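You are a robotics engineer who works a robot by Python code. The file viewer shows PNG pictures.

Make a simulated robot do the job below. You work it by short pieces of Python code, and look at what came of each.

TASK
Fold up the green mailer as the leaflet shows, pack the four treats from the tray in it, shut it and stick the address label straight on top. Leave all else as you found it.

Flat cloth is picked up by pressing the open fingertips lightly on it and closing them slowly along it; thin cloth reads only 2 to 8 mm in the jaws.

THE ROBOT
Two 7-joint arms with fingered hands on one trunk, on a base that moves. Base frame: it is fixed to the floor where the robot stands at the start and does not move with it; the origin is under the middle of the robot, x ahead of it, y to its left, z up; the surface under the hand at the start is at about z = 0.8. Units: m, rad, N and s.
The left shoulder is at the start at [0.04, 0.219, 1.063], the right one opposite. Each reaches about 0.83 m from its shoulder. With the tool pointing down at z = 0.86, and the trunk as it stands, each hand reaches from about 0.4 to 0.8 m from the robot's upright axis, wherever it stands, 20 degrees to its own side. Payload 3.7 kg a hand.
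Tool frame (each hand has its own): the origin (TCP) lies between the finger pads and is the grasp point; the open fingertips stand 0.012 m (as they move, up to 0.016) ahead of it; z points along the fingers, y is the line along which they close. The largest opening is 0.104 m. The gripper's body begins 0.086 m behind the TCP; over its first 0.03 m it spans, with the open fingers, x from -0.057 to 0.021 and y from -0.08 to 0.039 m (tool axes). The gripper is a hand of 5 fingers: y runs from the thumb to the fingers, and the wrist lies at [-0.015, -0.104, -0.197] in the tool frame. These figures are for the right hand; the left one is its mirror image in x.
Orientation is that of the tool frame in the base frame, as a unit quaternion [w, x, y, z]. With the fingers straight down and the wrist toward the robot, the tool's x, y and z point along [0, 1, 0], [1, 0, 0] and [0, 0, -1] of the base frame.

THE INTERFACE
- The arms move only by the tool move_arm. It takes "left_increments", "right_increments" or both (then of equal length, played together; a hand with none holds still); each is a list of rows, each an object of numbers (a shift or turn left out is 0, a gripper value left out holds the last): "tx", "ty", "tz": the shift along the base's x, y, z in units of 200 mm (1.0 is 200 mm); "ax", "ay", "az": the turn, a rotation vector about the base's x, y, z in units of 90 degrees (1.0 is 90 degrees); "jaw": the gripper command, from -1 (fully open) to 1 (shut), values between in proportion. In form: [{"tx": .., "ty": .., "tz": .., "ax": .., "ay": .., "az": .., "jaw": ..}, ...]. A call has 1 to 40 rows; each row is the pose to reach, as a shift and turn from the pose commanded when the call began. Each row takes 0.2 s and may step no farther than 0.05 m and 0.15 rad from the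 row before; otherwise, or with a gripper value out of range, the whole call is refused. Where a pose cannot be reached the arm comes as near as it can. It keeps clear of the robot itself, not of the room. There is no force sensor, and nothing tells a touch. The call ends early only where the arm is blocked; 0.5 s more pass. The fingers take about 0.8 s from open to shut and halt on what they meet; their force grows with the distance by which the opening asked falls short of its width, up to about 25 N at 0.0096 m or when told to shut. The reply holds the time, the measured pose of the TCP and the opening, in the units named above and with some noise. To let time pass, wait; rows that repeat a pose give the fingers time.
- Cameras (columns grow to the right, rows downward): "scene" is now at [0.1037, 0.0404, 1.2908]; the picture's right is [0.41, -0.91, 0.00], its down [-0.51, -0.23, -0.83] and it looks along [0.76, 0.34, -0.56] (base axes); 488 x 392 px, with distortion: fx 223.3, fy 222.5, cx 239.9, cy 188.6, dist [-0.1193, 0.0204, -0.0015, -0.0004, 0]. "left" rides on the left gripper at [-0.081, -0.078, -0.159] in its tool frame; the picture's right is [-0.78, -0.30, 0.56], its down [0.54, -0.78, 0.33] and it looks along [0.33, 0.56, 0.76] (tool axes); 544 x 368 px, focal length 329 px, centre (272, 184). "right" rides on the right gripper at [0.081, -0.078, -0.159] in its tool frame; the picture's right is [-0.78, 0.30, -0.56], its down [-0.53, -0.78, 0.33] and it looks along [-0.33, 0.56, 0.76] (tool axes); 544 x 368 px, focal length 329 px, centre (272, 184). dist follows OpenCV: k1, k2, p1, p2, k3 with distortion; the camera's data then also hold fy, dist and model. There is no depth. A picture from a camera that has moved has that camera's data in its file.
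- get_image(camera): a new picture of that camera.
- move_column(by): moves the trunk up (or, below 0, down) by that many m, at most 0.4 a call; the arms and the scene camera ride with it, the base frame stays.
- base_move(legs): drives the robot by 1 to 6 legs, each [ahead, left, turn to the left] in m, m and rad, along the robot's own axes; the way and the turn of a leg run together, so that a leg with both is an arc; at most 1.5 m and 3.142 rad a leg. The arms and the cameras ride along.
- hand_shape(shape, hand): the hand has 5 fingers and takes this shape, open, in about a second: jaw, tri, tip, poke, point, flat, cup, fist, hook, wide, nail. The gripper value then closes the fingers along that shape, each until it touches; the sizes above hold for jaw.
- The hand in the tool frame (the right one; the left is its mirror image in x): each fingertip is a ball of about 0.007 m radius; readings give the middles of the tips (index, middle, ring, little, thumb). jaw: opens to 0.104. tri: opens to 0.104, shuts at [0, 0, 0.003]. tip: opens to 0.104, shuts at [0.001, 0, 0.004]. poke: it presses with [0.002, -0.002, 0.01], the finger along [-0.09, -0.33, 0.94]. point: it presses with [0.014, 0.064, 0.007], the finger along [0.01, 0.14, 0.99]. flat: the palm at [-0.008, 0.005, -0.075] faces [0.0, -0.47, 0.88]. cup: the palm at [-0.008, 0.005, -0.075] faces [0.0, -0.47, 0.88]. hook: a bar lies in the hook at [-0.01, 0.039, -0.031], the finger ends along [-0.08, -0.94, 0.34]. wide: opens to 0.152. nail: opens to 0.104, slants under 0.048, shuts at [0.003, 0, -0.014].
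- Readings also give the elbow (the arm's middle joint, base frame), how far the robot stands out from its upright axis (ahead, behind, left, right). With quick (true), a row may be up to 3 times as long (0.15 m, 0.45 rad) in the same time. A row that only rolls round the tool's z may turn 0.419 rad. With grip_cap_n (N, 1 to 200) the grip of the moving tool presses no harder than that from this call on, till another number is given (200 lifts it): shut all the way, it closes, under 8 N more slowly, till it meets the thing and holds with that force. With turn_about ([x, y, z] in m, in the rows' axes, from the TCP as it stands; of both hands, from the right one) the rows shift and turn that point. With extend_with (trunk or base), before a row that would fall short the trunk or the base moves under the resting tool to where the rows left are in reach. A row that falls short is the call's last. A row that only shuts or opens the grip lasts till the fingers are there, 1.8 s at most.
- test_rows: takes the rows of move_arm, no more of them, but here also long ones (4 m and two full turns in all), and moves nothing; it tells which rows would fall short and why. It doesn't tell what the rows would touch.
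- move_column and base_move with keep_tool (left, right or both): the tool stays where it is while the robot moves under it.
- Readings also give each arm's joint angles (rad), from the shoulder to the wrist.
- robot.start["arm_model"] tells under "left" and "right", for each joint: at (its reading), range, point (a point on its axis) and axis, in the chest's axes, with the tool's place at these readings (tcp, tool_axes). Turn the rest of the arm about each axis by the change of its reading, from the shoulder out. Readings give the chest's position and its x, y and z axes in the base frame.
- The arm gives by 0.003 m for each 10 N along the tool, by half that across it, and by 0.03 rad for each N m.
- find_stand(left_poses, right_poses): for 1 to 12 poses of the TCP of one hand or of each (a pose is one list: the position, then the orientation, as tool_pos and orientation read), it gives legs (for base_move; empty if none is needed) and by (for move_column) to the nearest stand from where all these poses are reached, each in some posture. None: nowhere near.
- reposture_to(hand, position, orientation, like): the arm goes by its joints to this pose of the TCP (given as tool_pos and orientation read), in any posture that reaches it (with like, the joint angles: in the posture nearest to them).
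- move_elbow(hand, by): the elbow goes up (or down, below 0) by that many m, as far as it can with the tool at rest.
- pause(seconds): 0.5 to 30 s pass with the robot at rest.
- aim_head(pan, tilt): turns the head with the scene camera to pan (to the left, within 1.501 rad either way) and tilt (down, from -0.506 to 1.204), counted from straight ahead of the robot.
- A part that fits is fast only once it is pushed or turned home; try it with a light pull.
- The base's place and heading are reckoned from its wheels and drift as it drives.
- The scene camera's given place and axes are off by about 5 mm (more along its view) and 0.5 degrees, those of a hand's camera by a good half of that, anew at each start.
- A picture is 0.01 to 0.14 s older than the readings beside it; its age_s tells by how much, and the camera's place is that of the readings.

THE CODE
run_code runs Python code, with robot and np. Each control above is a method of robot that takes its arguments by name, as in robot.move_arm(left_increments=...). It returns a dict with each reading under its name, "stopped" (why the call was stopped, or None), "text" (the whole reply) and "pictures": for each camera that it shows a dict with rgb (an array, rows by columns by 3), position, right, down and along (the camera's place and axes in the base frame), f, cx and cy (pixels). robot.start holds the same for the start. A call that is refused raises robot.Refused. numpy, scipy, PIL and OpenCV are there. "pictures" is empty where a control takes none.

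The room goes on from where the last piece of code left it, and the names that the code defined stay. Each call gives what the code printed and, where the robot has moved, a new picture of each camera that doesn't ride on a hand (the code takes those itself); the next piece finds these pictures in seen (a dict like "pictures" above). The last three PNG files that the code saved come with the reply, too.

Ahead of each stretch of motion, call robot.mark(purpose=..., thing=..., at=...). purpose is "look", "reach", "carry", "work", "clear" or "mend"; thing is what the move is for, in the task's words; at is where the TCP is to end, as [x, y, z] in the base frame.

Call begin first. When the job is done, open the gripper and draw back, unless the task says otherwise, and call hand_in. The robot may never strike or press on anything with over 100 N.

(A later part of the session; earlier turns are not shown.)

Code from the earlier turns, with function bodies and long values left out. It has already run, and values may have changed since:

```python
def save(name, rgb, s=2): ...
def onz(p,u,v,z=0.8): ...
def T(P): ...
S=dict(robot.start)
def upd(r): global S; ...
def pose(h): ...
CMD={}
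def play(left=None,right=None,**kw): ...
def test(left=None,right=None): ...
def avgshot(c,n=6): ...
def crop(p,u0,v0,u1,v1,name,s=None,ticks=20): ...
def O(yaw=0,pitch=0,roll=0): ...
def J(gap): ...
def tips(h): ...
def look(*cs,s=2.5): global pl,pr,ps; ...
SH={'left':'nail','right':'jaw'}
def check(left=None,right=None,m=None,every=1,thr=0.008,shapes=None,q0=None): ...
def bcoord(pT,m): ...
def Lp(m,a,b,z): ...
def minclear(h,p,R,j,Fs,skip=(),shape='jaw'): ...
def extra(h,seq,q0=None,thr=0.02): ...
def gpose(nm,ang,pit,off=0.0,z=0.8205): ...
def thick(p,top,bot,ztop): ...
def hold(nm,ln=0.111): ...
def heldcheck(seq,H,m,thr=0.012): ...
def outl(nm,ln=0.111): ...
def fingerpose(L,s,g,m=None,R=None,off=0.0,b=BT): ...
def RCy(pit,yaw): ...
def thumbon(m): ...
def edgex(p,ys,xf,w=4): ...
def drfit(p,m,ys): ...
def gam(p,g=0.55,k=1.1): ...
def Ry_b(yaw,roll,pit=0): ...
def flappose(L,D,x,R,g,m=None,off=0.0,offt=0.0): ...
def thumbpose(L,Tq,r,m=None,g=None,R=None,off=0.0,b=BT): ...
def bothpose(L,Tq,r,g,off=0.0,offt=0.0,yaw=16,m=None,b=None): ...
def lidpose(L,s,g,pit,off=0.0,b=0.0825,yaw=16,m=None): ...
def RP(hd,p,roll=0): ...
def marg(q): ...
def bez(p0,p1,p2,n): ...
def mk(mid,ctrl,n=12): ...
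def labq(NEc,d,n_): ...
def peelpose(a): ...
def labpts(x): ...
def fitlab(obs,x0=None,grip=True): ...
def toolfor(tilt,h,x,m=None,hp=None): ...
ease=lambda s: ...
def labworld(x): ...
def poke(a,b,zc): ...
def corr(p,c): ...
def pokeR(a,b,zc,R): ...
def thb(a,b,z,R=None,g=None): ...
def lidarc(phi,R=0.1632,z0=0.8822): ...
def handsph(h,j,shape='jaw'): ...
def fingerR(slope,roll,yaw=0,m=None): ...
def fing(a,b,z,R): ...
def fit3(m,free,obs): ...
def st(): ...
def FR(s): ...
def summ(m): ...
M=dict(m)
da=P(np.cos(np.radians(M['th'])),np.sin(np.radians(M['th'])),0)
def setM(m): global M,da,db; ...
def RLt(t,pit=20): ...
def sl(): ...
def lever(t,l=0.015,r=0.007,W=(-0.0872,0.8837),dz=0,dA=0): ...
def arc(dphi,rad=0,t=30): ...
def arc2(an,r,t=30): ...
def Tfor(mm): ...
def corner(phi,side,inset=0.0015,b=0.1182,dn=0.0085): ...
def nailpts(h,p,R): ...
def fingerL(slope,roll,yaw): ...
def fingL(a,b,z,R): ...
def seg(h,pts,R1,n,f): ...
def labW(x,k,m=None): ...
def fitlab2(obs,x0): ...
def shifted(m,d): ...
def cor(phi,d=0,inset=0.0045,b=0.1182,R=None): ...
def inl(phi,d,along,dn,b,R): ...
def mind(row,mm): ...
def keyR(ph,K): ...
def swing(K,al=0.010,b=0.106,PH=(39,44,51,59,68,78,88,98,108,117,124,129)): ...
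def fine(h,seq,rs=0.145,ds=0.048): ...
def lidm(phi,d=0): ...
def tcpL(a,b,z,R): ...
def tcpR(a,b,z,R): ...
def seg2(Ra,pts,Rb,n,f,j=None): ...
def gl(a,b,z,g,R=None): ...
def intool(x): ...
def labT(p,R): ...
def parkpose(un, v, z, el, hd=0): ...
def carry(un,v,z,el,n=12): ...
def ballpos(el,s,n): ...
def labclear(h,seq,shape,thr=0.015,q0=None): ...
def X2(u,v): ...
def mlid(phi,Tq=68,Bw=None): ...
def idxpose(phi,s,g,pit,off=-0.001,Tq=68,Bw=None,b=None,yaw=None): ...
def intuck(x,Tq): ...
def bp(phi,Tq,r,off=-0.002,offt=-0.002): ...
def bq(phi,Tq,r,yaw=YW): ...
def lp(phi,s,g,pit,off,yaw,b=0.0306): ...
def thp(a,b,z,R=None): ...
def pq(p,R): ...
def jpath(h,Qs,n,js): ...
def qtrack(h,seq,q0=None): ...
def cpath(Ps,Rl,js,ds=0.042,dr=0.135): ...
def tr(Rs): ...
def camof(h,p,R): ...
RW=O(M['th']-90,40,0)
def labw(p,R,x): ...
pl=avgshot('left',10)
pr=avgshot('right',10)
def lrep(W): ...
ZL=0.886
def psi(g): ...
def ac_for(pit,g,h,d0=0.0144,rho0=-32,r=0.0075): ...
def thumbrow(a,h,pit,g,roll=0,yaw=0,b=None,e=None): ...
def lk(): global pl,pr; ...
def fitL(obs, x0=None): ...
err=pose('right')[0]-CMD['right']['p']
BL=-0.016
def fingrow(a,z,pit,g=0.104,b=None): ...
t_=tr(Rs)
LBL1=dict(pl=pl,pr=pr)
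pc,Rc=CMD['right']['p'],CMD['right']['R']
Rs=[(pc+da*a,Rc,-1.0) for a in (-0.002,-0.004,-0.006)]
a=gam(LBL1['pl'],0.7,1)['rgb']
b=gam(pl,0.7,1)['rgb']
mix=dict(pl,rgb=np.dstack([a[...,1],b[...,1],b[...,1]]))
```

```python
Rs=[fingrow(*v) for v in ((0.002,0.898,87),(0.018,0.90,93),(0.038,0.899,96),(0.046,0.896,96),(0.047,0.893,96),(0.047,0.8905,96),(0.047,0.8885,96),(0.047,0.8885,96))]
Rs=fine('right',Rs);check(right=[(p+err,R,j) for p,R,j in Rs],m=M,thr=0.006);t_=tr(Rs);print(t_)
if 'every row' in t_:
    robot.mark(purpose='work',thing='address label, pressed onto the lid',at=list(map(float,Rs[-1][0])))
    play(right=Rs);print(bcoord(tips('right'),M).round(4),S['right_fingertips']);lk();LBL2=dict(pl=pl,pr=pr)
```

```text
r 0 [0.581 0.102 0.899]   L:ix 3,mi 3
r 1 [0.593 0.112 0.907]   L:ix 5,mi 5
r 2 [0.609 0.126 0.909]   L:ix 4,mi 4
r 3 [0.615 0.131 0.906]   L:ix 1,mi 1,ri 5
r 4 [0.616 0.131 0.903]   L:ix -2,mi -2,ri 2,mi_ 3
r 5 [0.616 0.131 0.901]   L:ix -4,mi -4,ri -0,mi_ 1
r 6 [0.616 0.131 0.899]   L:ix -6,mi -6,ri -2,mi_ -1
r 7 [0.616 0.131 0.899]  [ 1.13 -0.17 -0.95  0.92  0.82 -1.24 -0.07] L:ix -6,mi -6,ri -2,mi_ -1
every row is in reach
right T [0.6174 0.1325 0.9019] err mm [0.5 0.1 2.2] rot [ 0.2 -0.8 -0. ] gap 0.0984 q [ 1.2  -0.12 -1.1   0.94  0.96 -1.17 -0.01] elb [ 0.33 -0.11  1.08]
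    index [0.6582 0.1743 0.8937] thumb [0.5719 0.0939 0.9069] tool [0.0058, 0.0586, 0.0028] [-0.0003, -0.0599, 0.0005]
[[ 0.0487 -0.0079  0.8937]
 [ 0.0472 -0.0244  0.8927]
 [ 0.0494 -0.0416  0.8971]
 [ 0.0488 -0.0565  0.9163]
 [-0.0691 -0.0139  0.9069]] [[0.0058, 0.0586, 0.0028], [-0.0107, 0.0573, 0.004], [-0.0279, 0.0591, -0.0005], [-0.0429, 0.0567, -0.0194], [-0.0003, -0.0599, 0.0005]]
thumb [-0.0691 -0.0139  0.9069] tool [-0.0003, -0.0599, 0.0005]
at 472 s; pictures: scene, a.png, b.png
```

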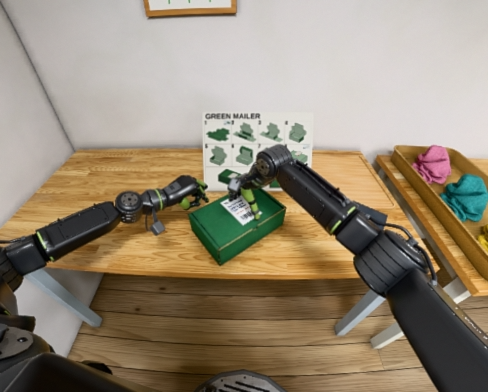

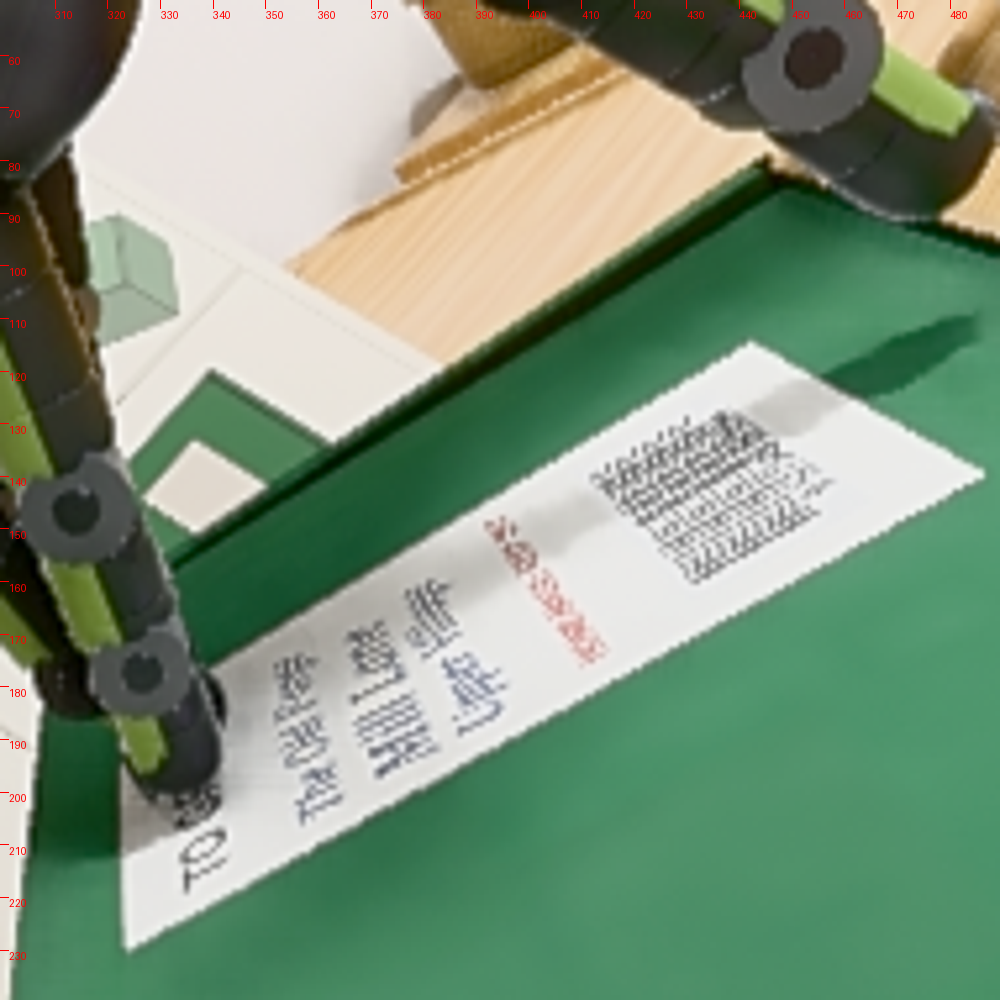

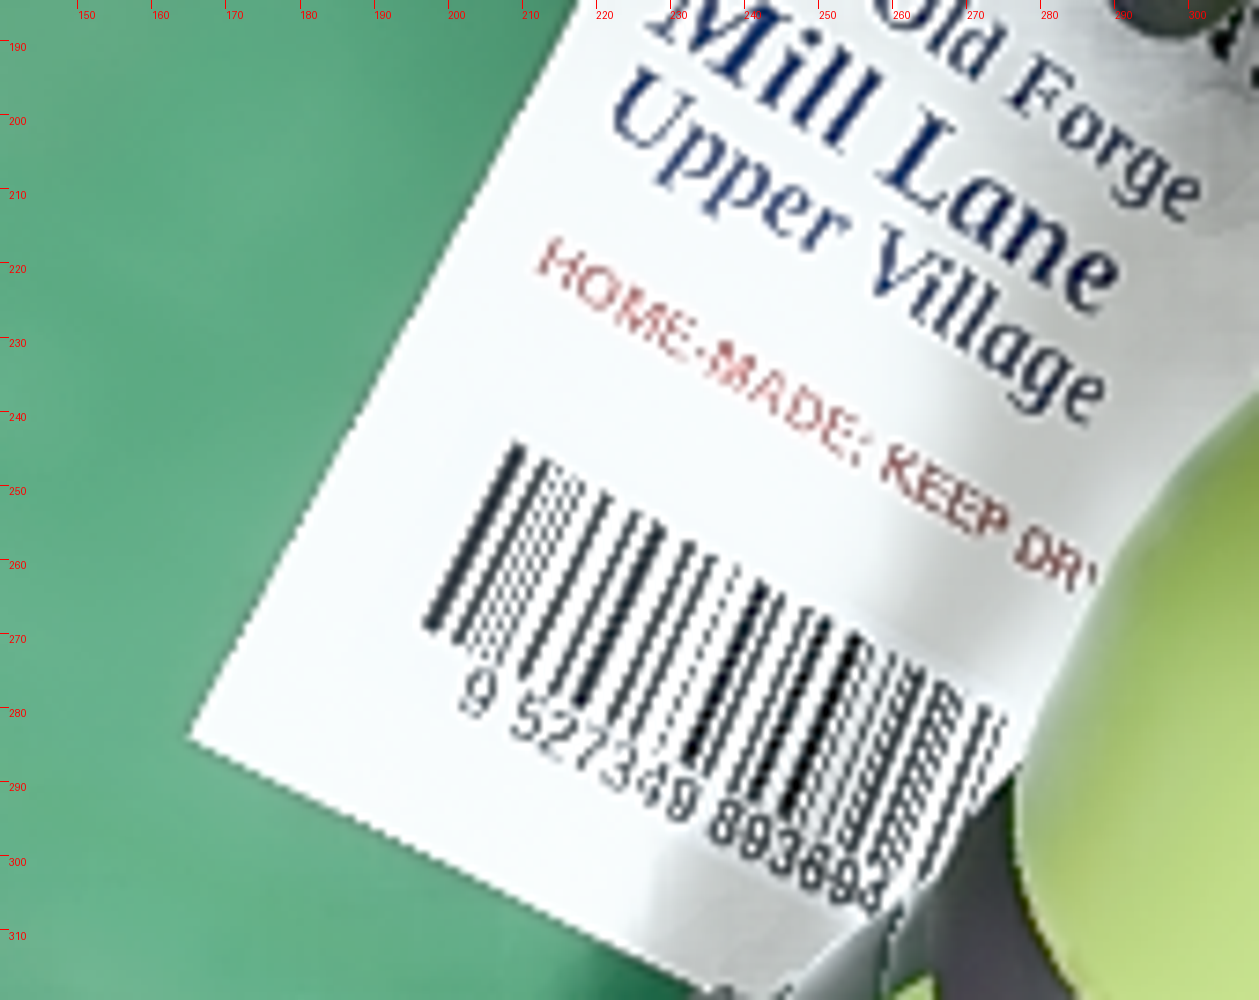

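```python
Rs=[fingrow(*v) for v in ((0.044,0.8892,96),(0.040,0.8898,96),(0.035,0.8903,96))]
robot.mark(purpose='work',thing='address label, rubbed onto the lid',at=list(map(float,Rs[-1][0])))
play(right=Rs);print(bcoord(tips('right'),M).round(4)[:2],S['right_fingertips'][:2]);lk()
a=gam(LBL2['pl'],0.7,1)['rgb'];b=gam(pl,0.7,1)['rgb'];mix=dict(pl,rgb=np.dstack([a[...,1],b[...,1],b[...,1]]));crop(mix,280,50,544,368,'b')
```

```text
right T [0.6073 0.1257 0.9022] err mm [-0.4  1.   0.7] rot [ 0.3 -0.6 -0.1] gap 0.0992 q [ 1.23 -0.05 -1.2   1.03  1.04 -1.15  0.06] elb [ 0.33 -0.13  1.08]
    index [0.6481 0.1675 0.894 ] thumb [0.5618 0.0871 0.9073] tool [0.0058, 0.0586, 0.0028] [-0.0003, -0.0599, 0.0005]
[[ 0.0366 -0.0066  0.894 ]
 [ 0.0393 -0.0244  0.8935]] [[0.0058, 0.0586, 0.0028], [-0.012, 0.0614, 0.003]]
thumb [-0.0812 -0.0126  0.9073] tool [-0.0003, -0.0599, 0.0005]
at 473 s; pictures: scene, a.png, b.png
```

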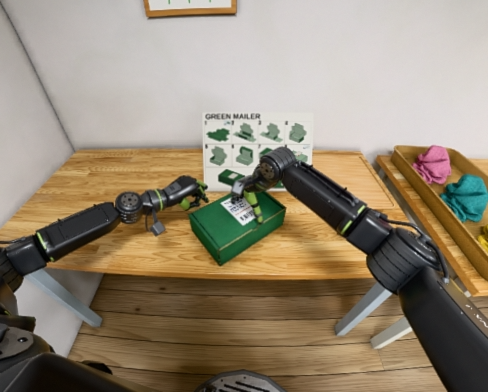

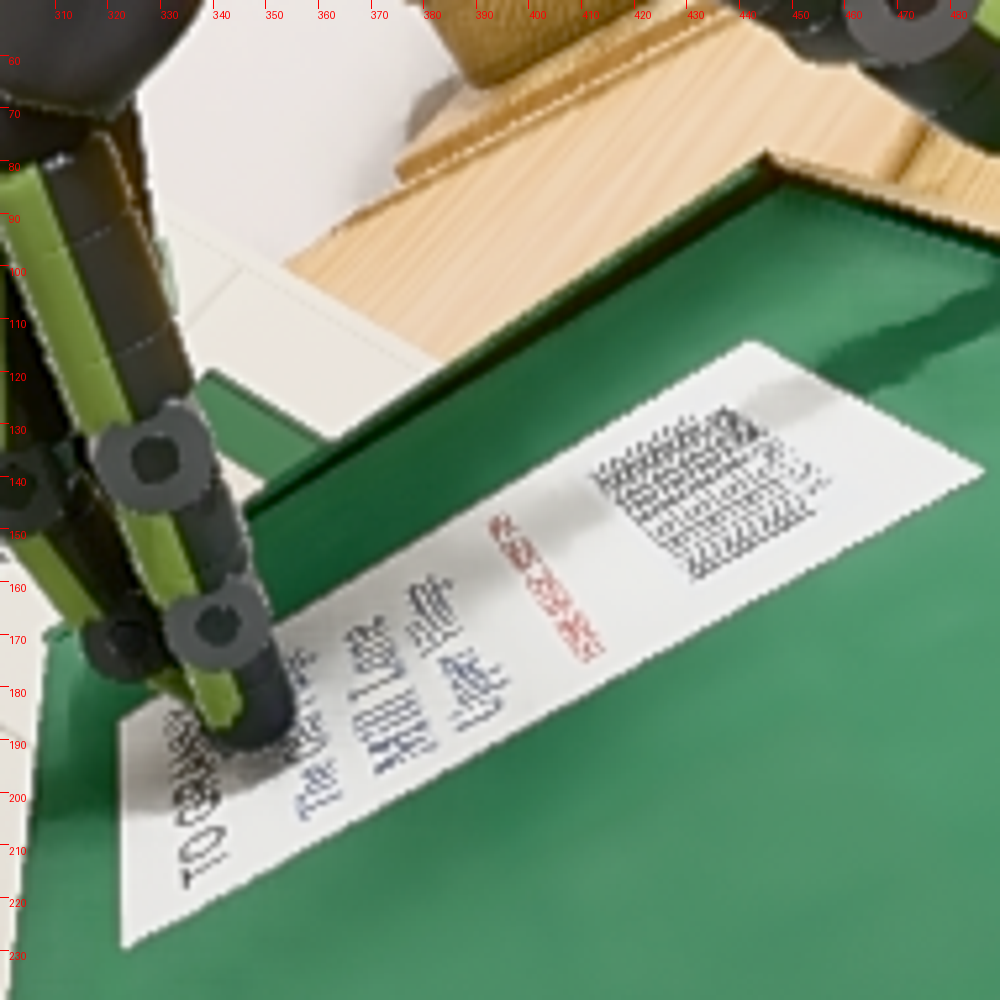

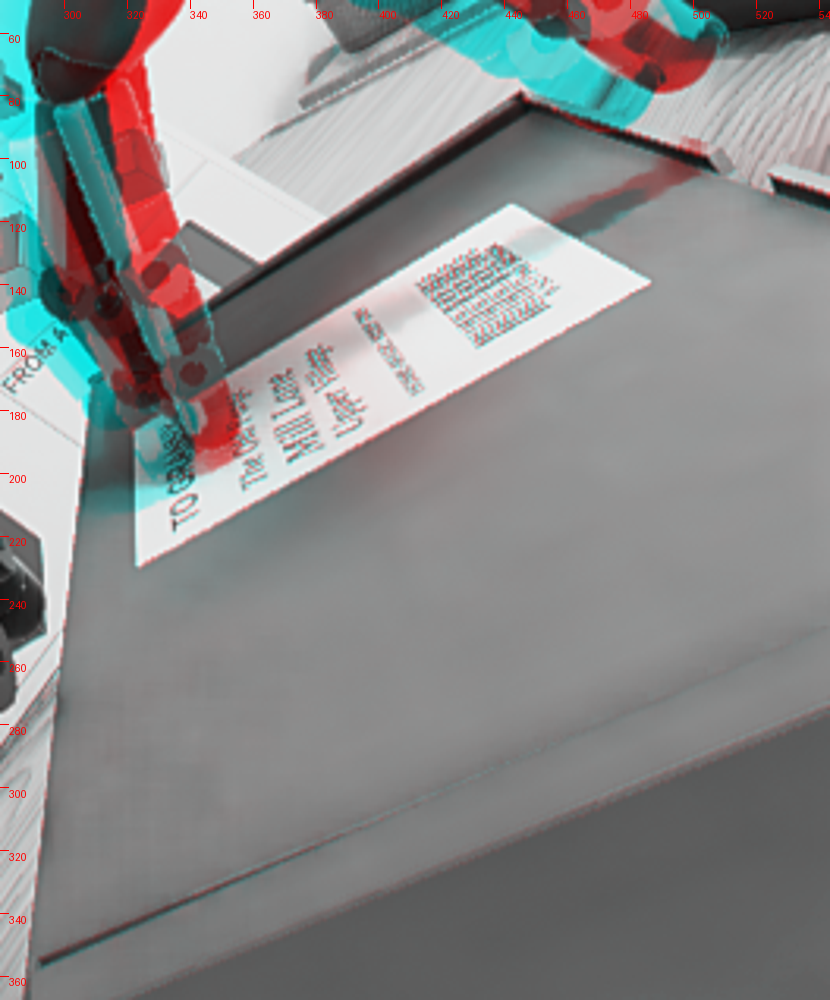

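```python
p0=T(CMD['right']['p']);R0r=CMD['right']['R']
Rs=[(CMD['right']['p']+[0,0,0.012],R0r,-1.0)]+cpath([p0+[0,0,0.012],p0+[-0.025,-0.03,0.07],(0.50,-0.07,1.0)],[R0r,RP(40,85),RP(38,62)],[-1,-1])
l0=T(CMD['left']['p'])
Ls=cpath([l0,l0+[-0.02,0.045,0.045],(0.545,0.38,0.99)],[RW,O(M['th']-86,38,0),O(M['th']-80,34,0)],[-1,-1])
check(left=Ls,right=Rs,m=M,thr=0.02);extra('right',Rs);r=test(left=Ls,right=Rs)
if 'every row' in r['text']:
    robot.mark(purpose='clear',thing='mailer with its address label',at=list(map(float,Rs[-1][0])))
    play(left=Ls,right=Rs,grip_cap_n=200)
    upd(robot.hand_shape(shape='jaw',hand='left'));SH['left']='jaw'
    look('scene','left','right')
```

```text
r 0 [0.608 0.125 0.914]   L:ix 9,mi 9,ri 13,mi_ 14
l 3 [0.568 0.352 0.984]  [ 1.63  1.66 -1.96  2.03  2.81 -0.1  -1.43] 
l 4 [0.545 0.38  0.99 ]  [ 1.51  1.77 -1.83  2.08  2.63 -0.15 -1.25] 
r 7 [ 0.5  -0.07  1.  ]  [ 0.88  0.91 -0.9   2.03  1.17 -0.69  0.07] 
every row is in reach
left fingertips at the last pose, as now bent (base frame): [[0.406, 0.523, 0.987], [0.383, 0.545, 1.026], [0.382, 0.563, 1.032], [0.384, 0.575, 1.036], [0.381, 0.529, 1.022]]
right fingertips at the last pose, as now bent (base frame): [[0.523, 0.128, 1.024], [0.539, 0.12, 1.026], [0.55, 0.108, 1.027], [0.556, 0.09, 1.043], [0.468, 0.038, 0.97]]
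left T [0.5468 0.3809 0.9889] err mm [ 1.8  0.9 -1.1] rot [-0.2 -0.4  0. ] gap 0.0 q [-0.56  1.09  0.58  2.07  1.68 -0.55 -0.51] elb [0.13 0.62 1.06]
    index [0.5445 0.3794 0.9865] thumb [0.5239 0.3931 1.0207] tool [-0.0026, -0.002, 0.0015] [-0.0053, -0.0029, -0.0406]
right T [ 0.4985 -0.0688  1.0003] err mm [-1.5  1.2  0.3] rot [-0.1 -0.2 -0.1] gap 0.0992 q [ 0.89  0.91 -0.91  2.03  1.17 -0.68  0.08] elb [ 0.13 -0.37  1.06]
    index [ 0.5368 -0.0316  1.0254] thumb [ 0.4572 -0.1014  0.9717] tool [0.0058, 0.0586, 0.0028] [-0.0003, -0.0599, 0.0005]
at 479 s; pictures: scene, scene.png, left.png, right.png
```

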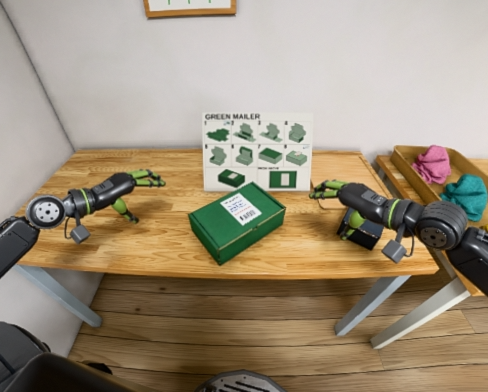

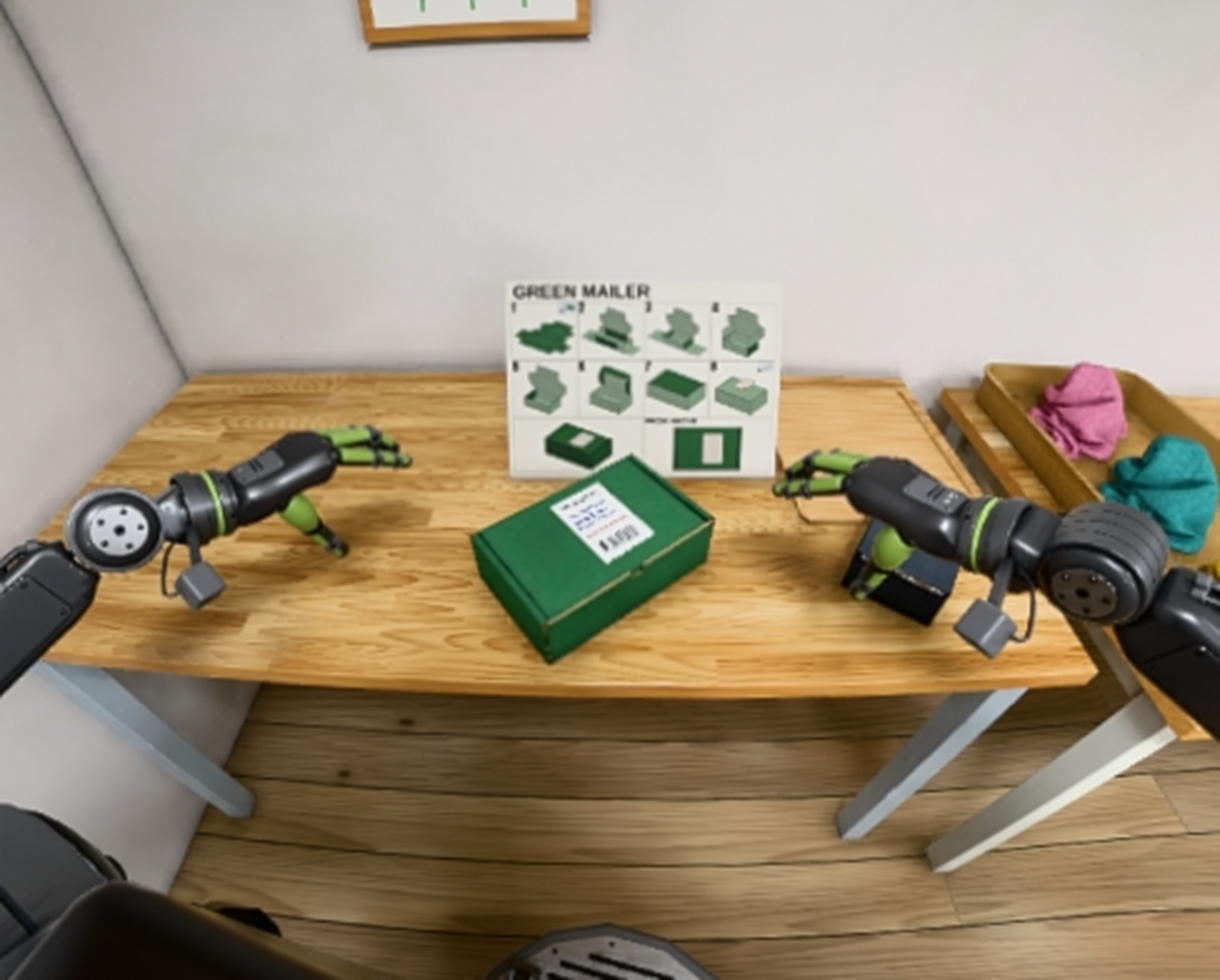

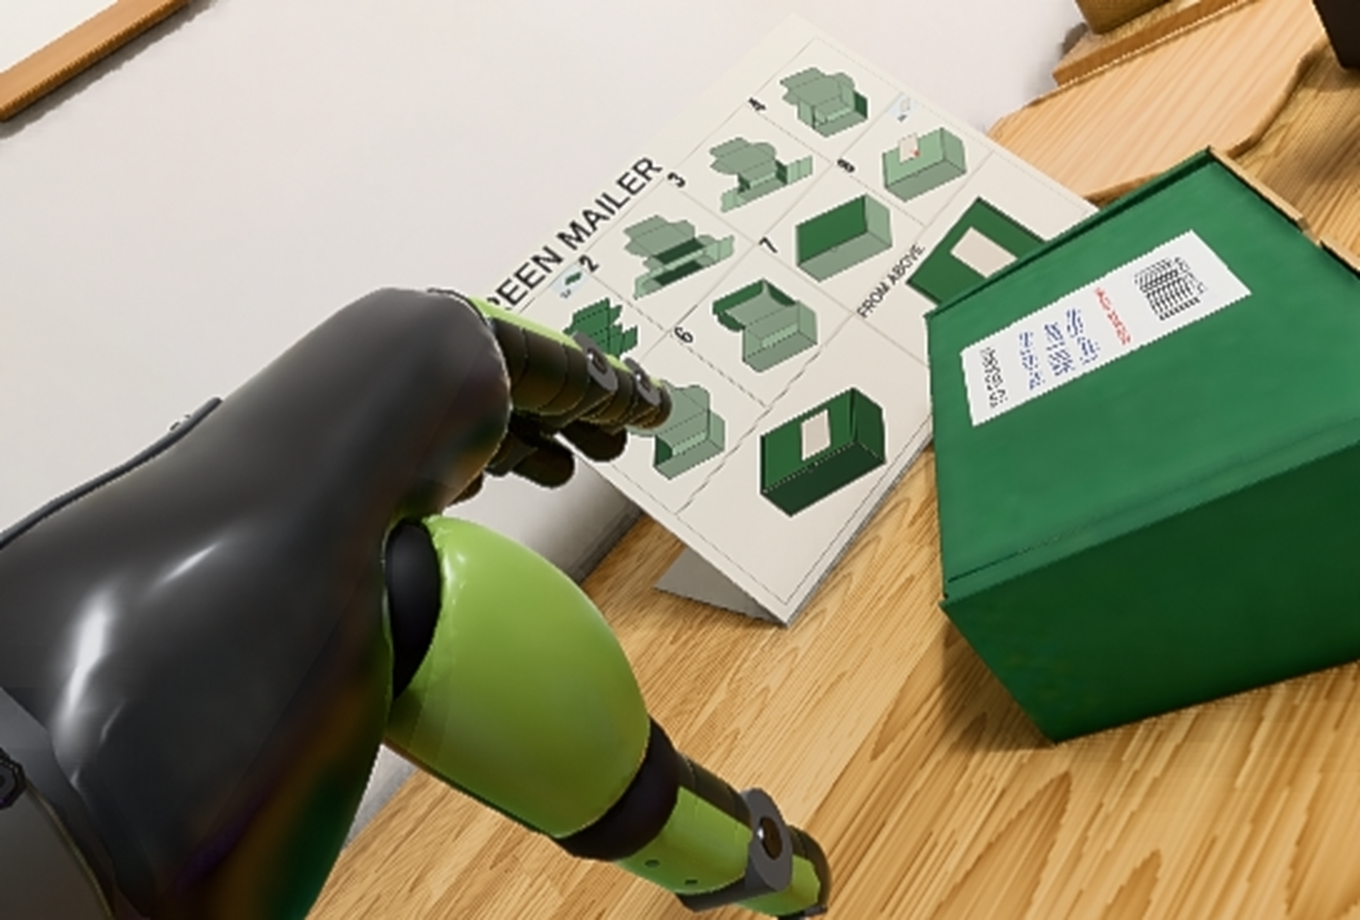

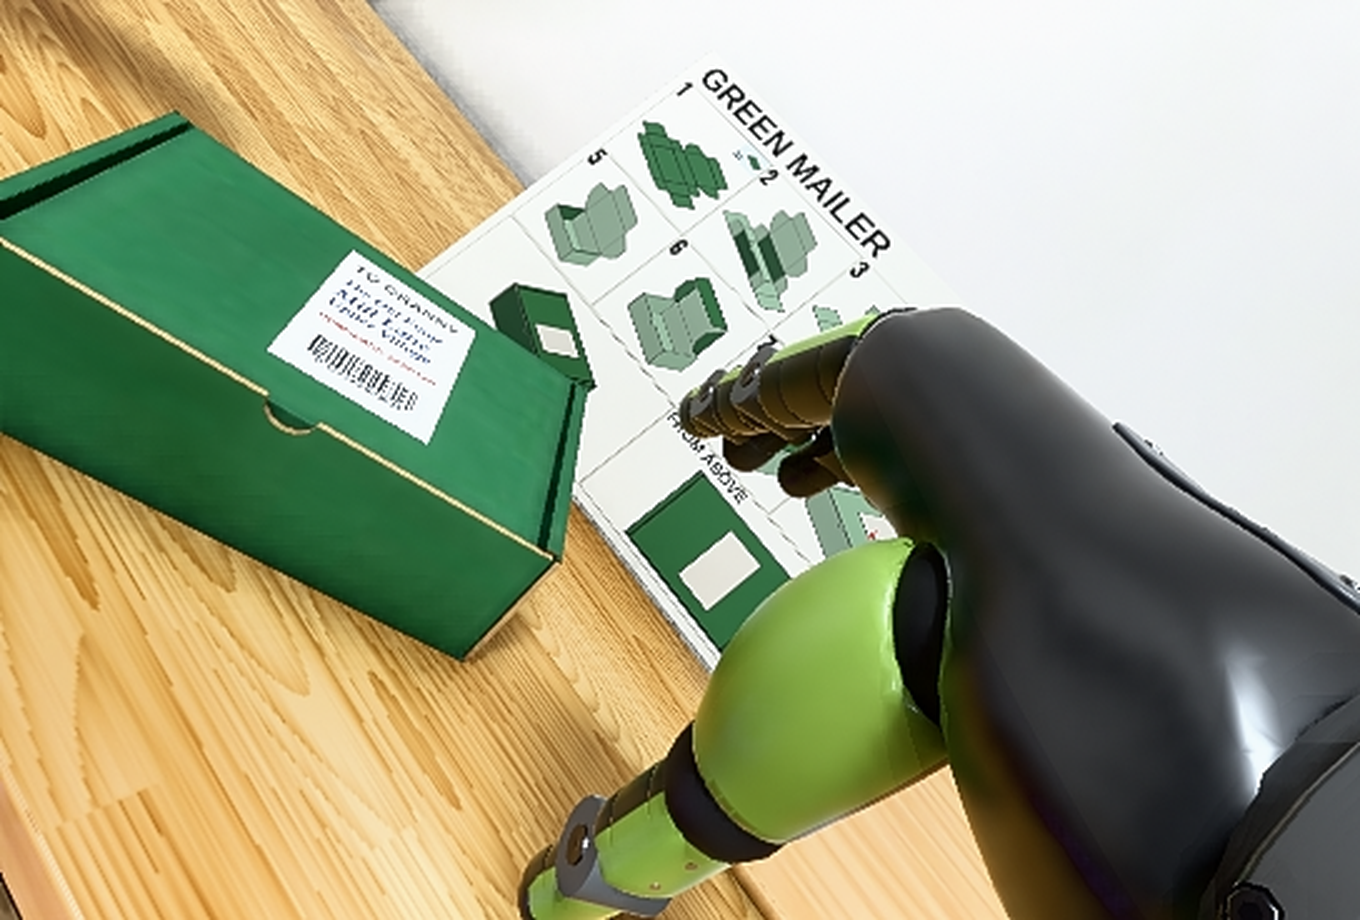

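```python
before=pr
upd(robot.pause(seconds=2));pr=avgshot('right',8);pl=avgshot('left',8);ps=avgshot('scene',8)
d=np.abs(pr['rgb'].astype(float)-before['rgb']).mean(2);print('change over the box',d[40:270,0:240].mean().round(2),(d[40:270,0:240]>40).sum())
g=lambda u,v,z=0.8855:bcoord(T(onz(pr,*X2(u,v),z)),M)
FLc,FRc,NRc,NLc=g(353,250),g(477,331),g(428,444),g(267,352)
w0,w1=g(5,242),g(555,559)
ang=lambda a,b:np.degrees(np.arctan2(*(a-b)[[1,0]]))
print(np.round([FLc,FRc,NRc,NLc],4));print('label axis',ang(FLc+FRc,NLc+NRc).round(1),'near edge',(ang(NLc,NRc)-90).round(1),'front wall',(ang(w0,w1)-90).round(1),'centre',((FLc+FRc+NLc+NRc)/4).round(4))
crop(gam(pr,0.7,1),0,30,260,280,'a');save('b',robot.start['pictures']['scene']['rgb'],2.5);save('c',ps['rgb'],2.5)
```

```text
change over the box 1.61 5
[[ 0.0706  0.0221  0.8855]
 [ 0.0717 -0.055   0.8855]
 [-0.0505 -0.0541  0.8855]
 [-0.0521  0.021   0.8855]]
label axis 0.0 near edge 1.2 front wall -0.7 centre [ 0.0099 -0.0165  0.8855]
at 484 s; pictures: scene, a.png, b.png, c.png
```

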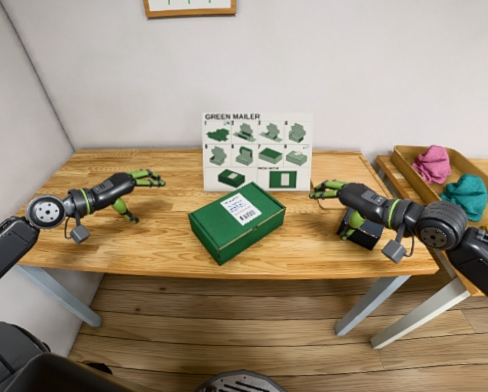

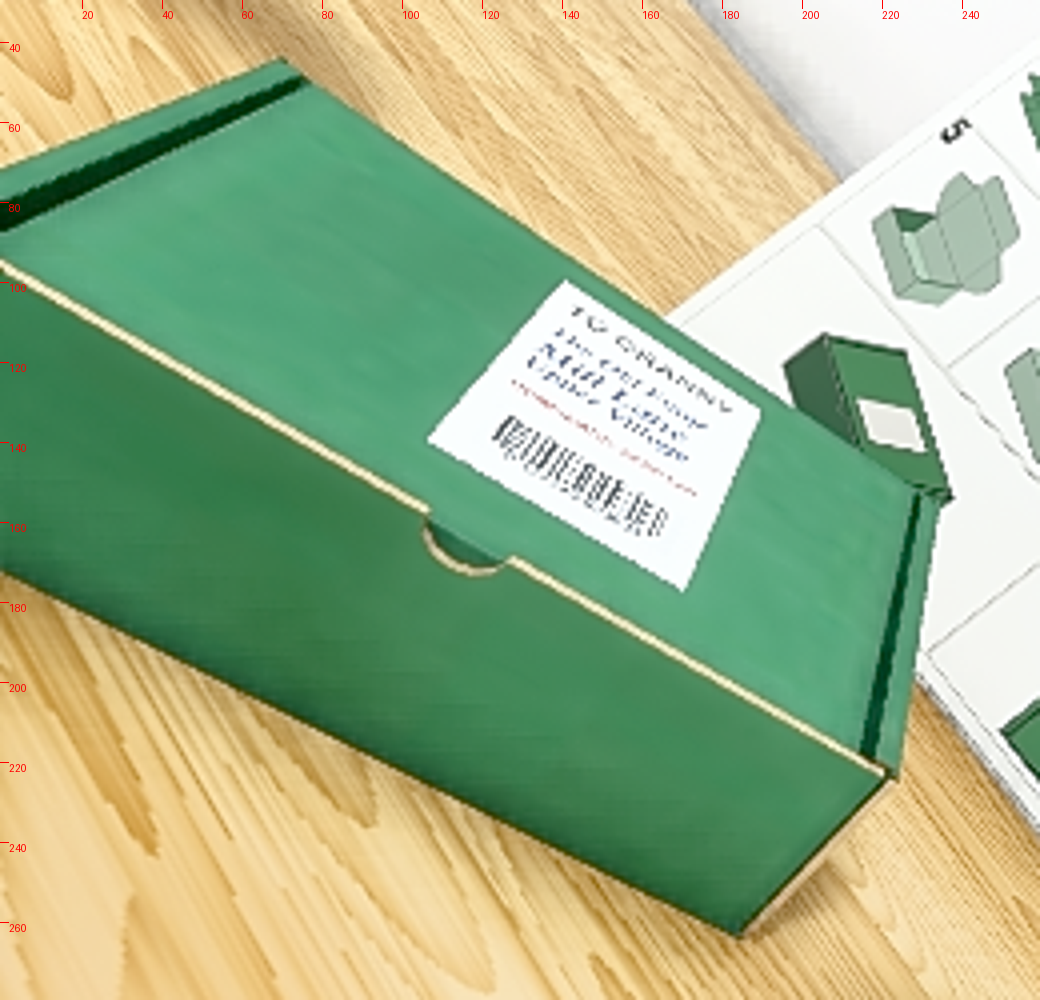

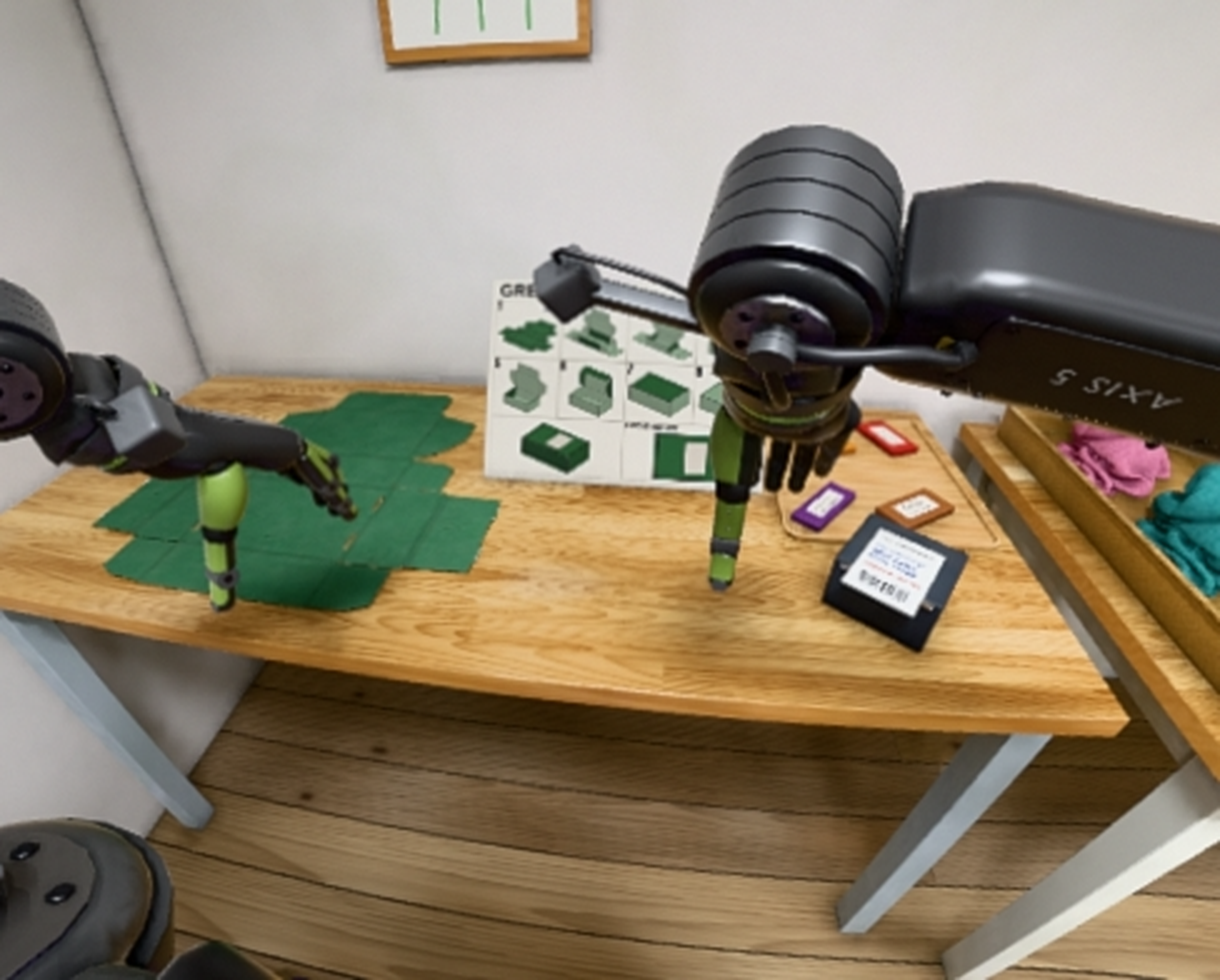

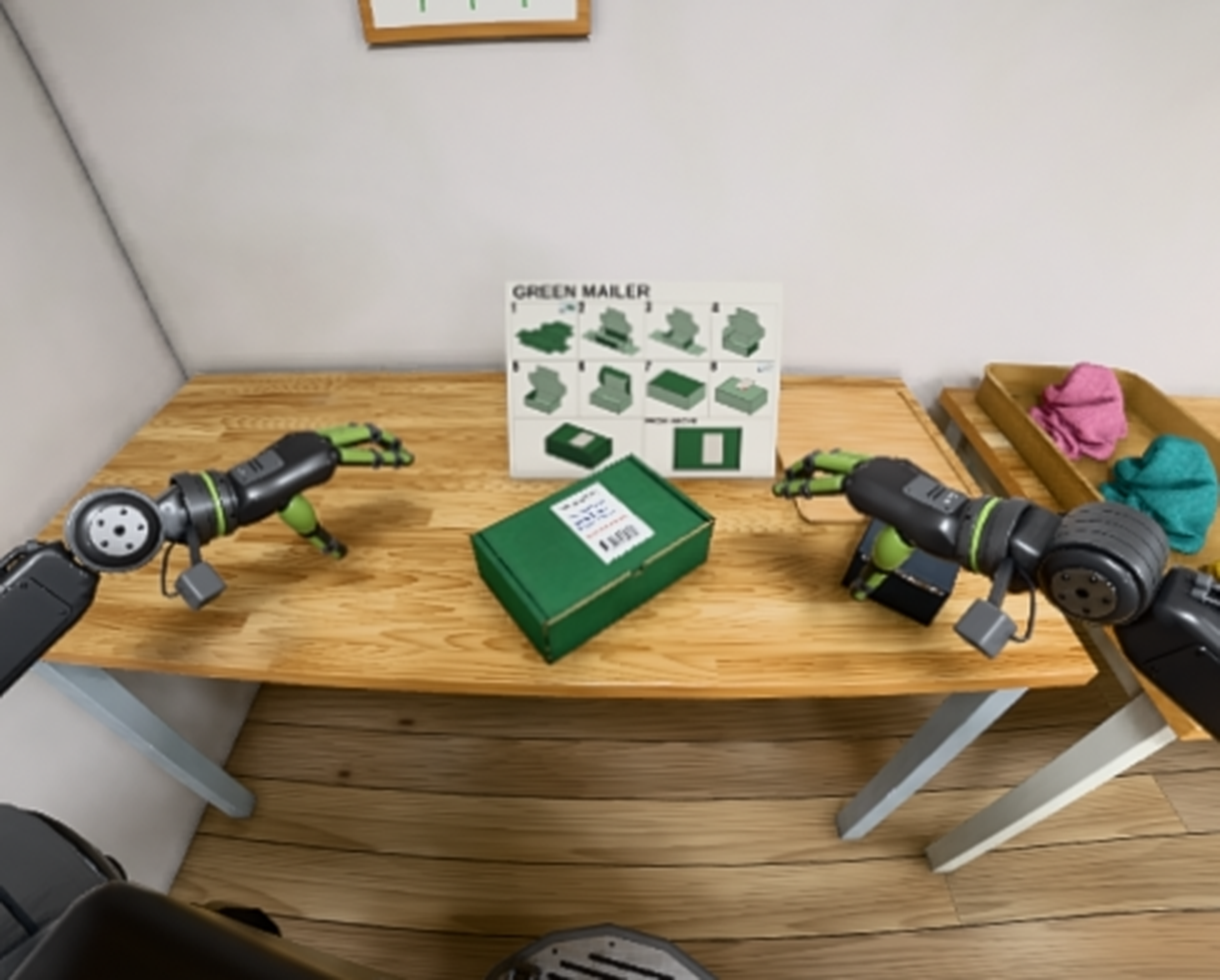

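Request:
hand_in()

```text
Handed in.
```

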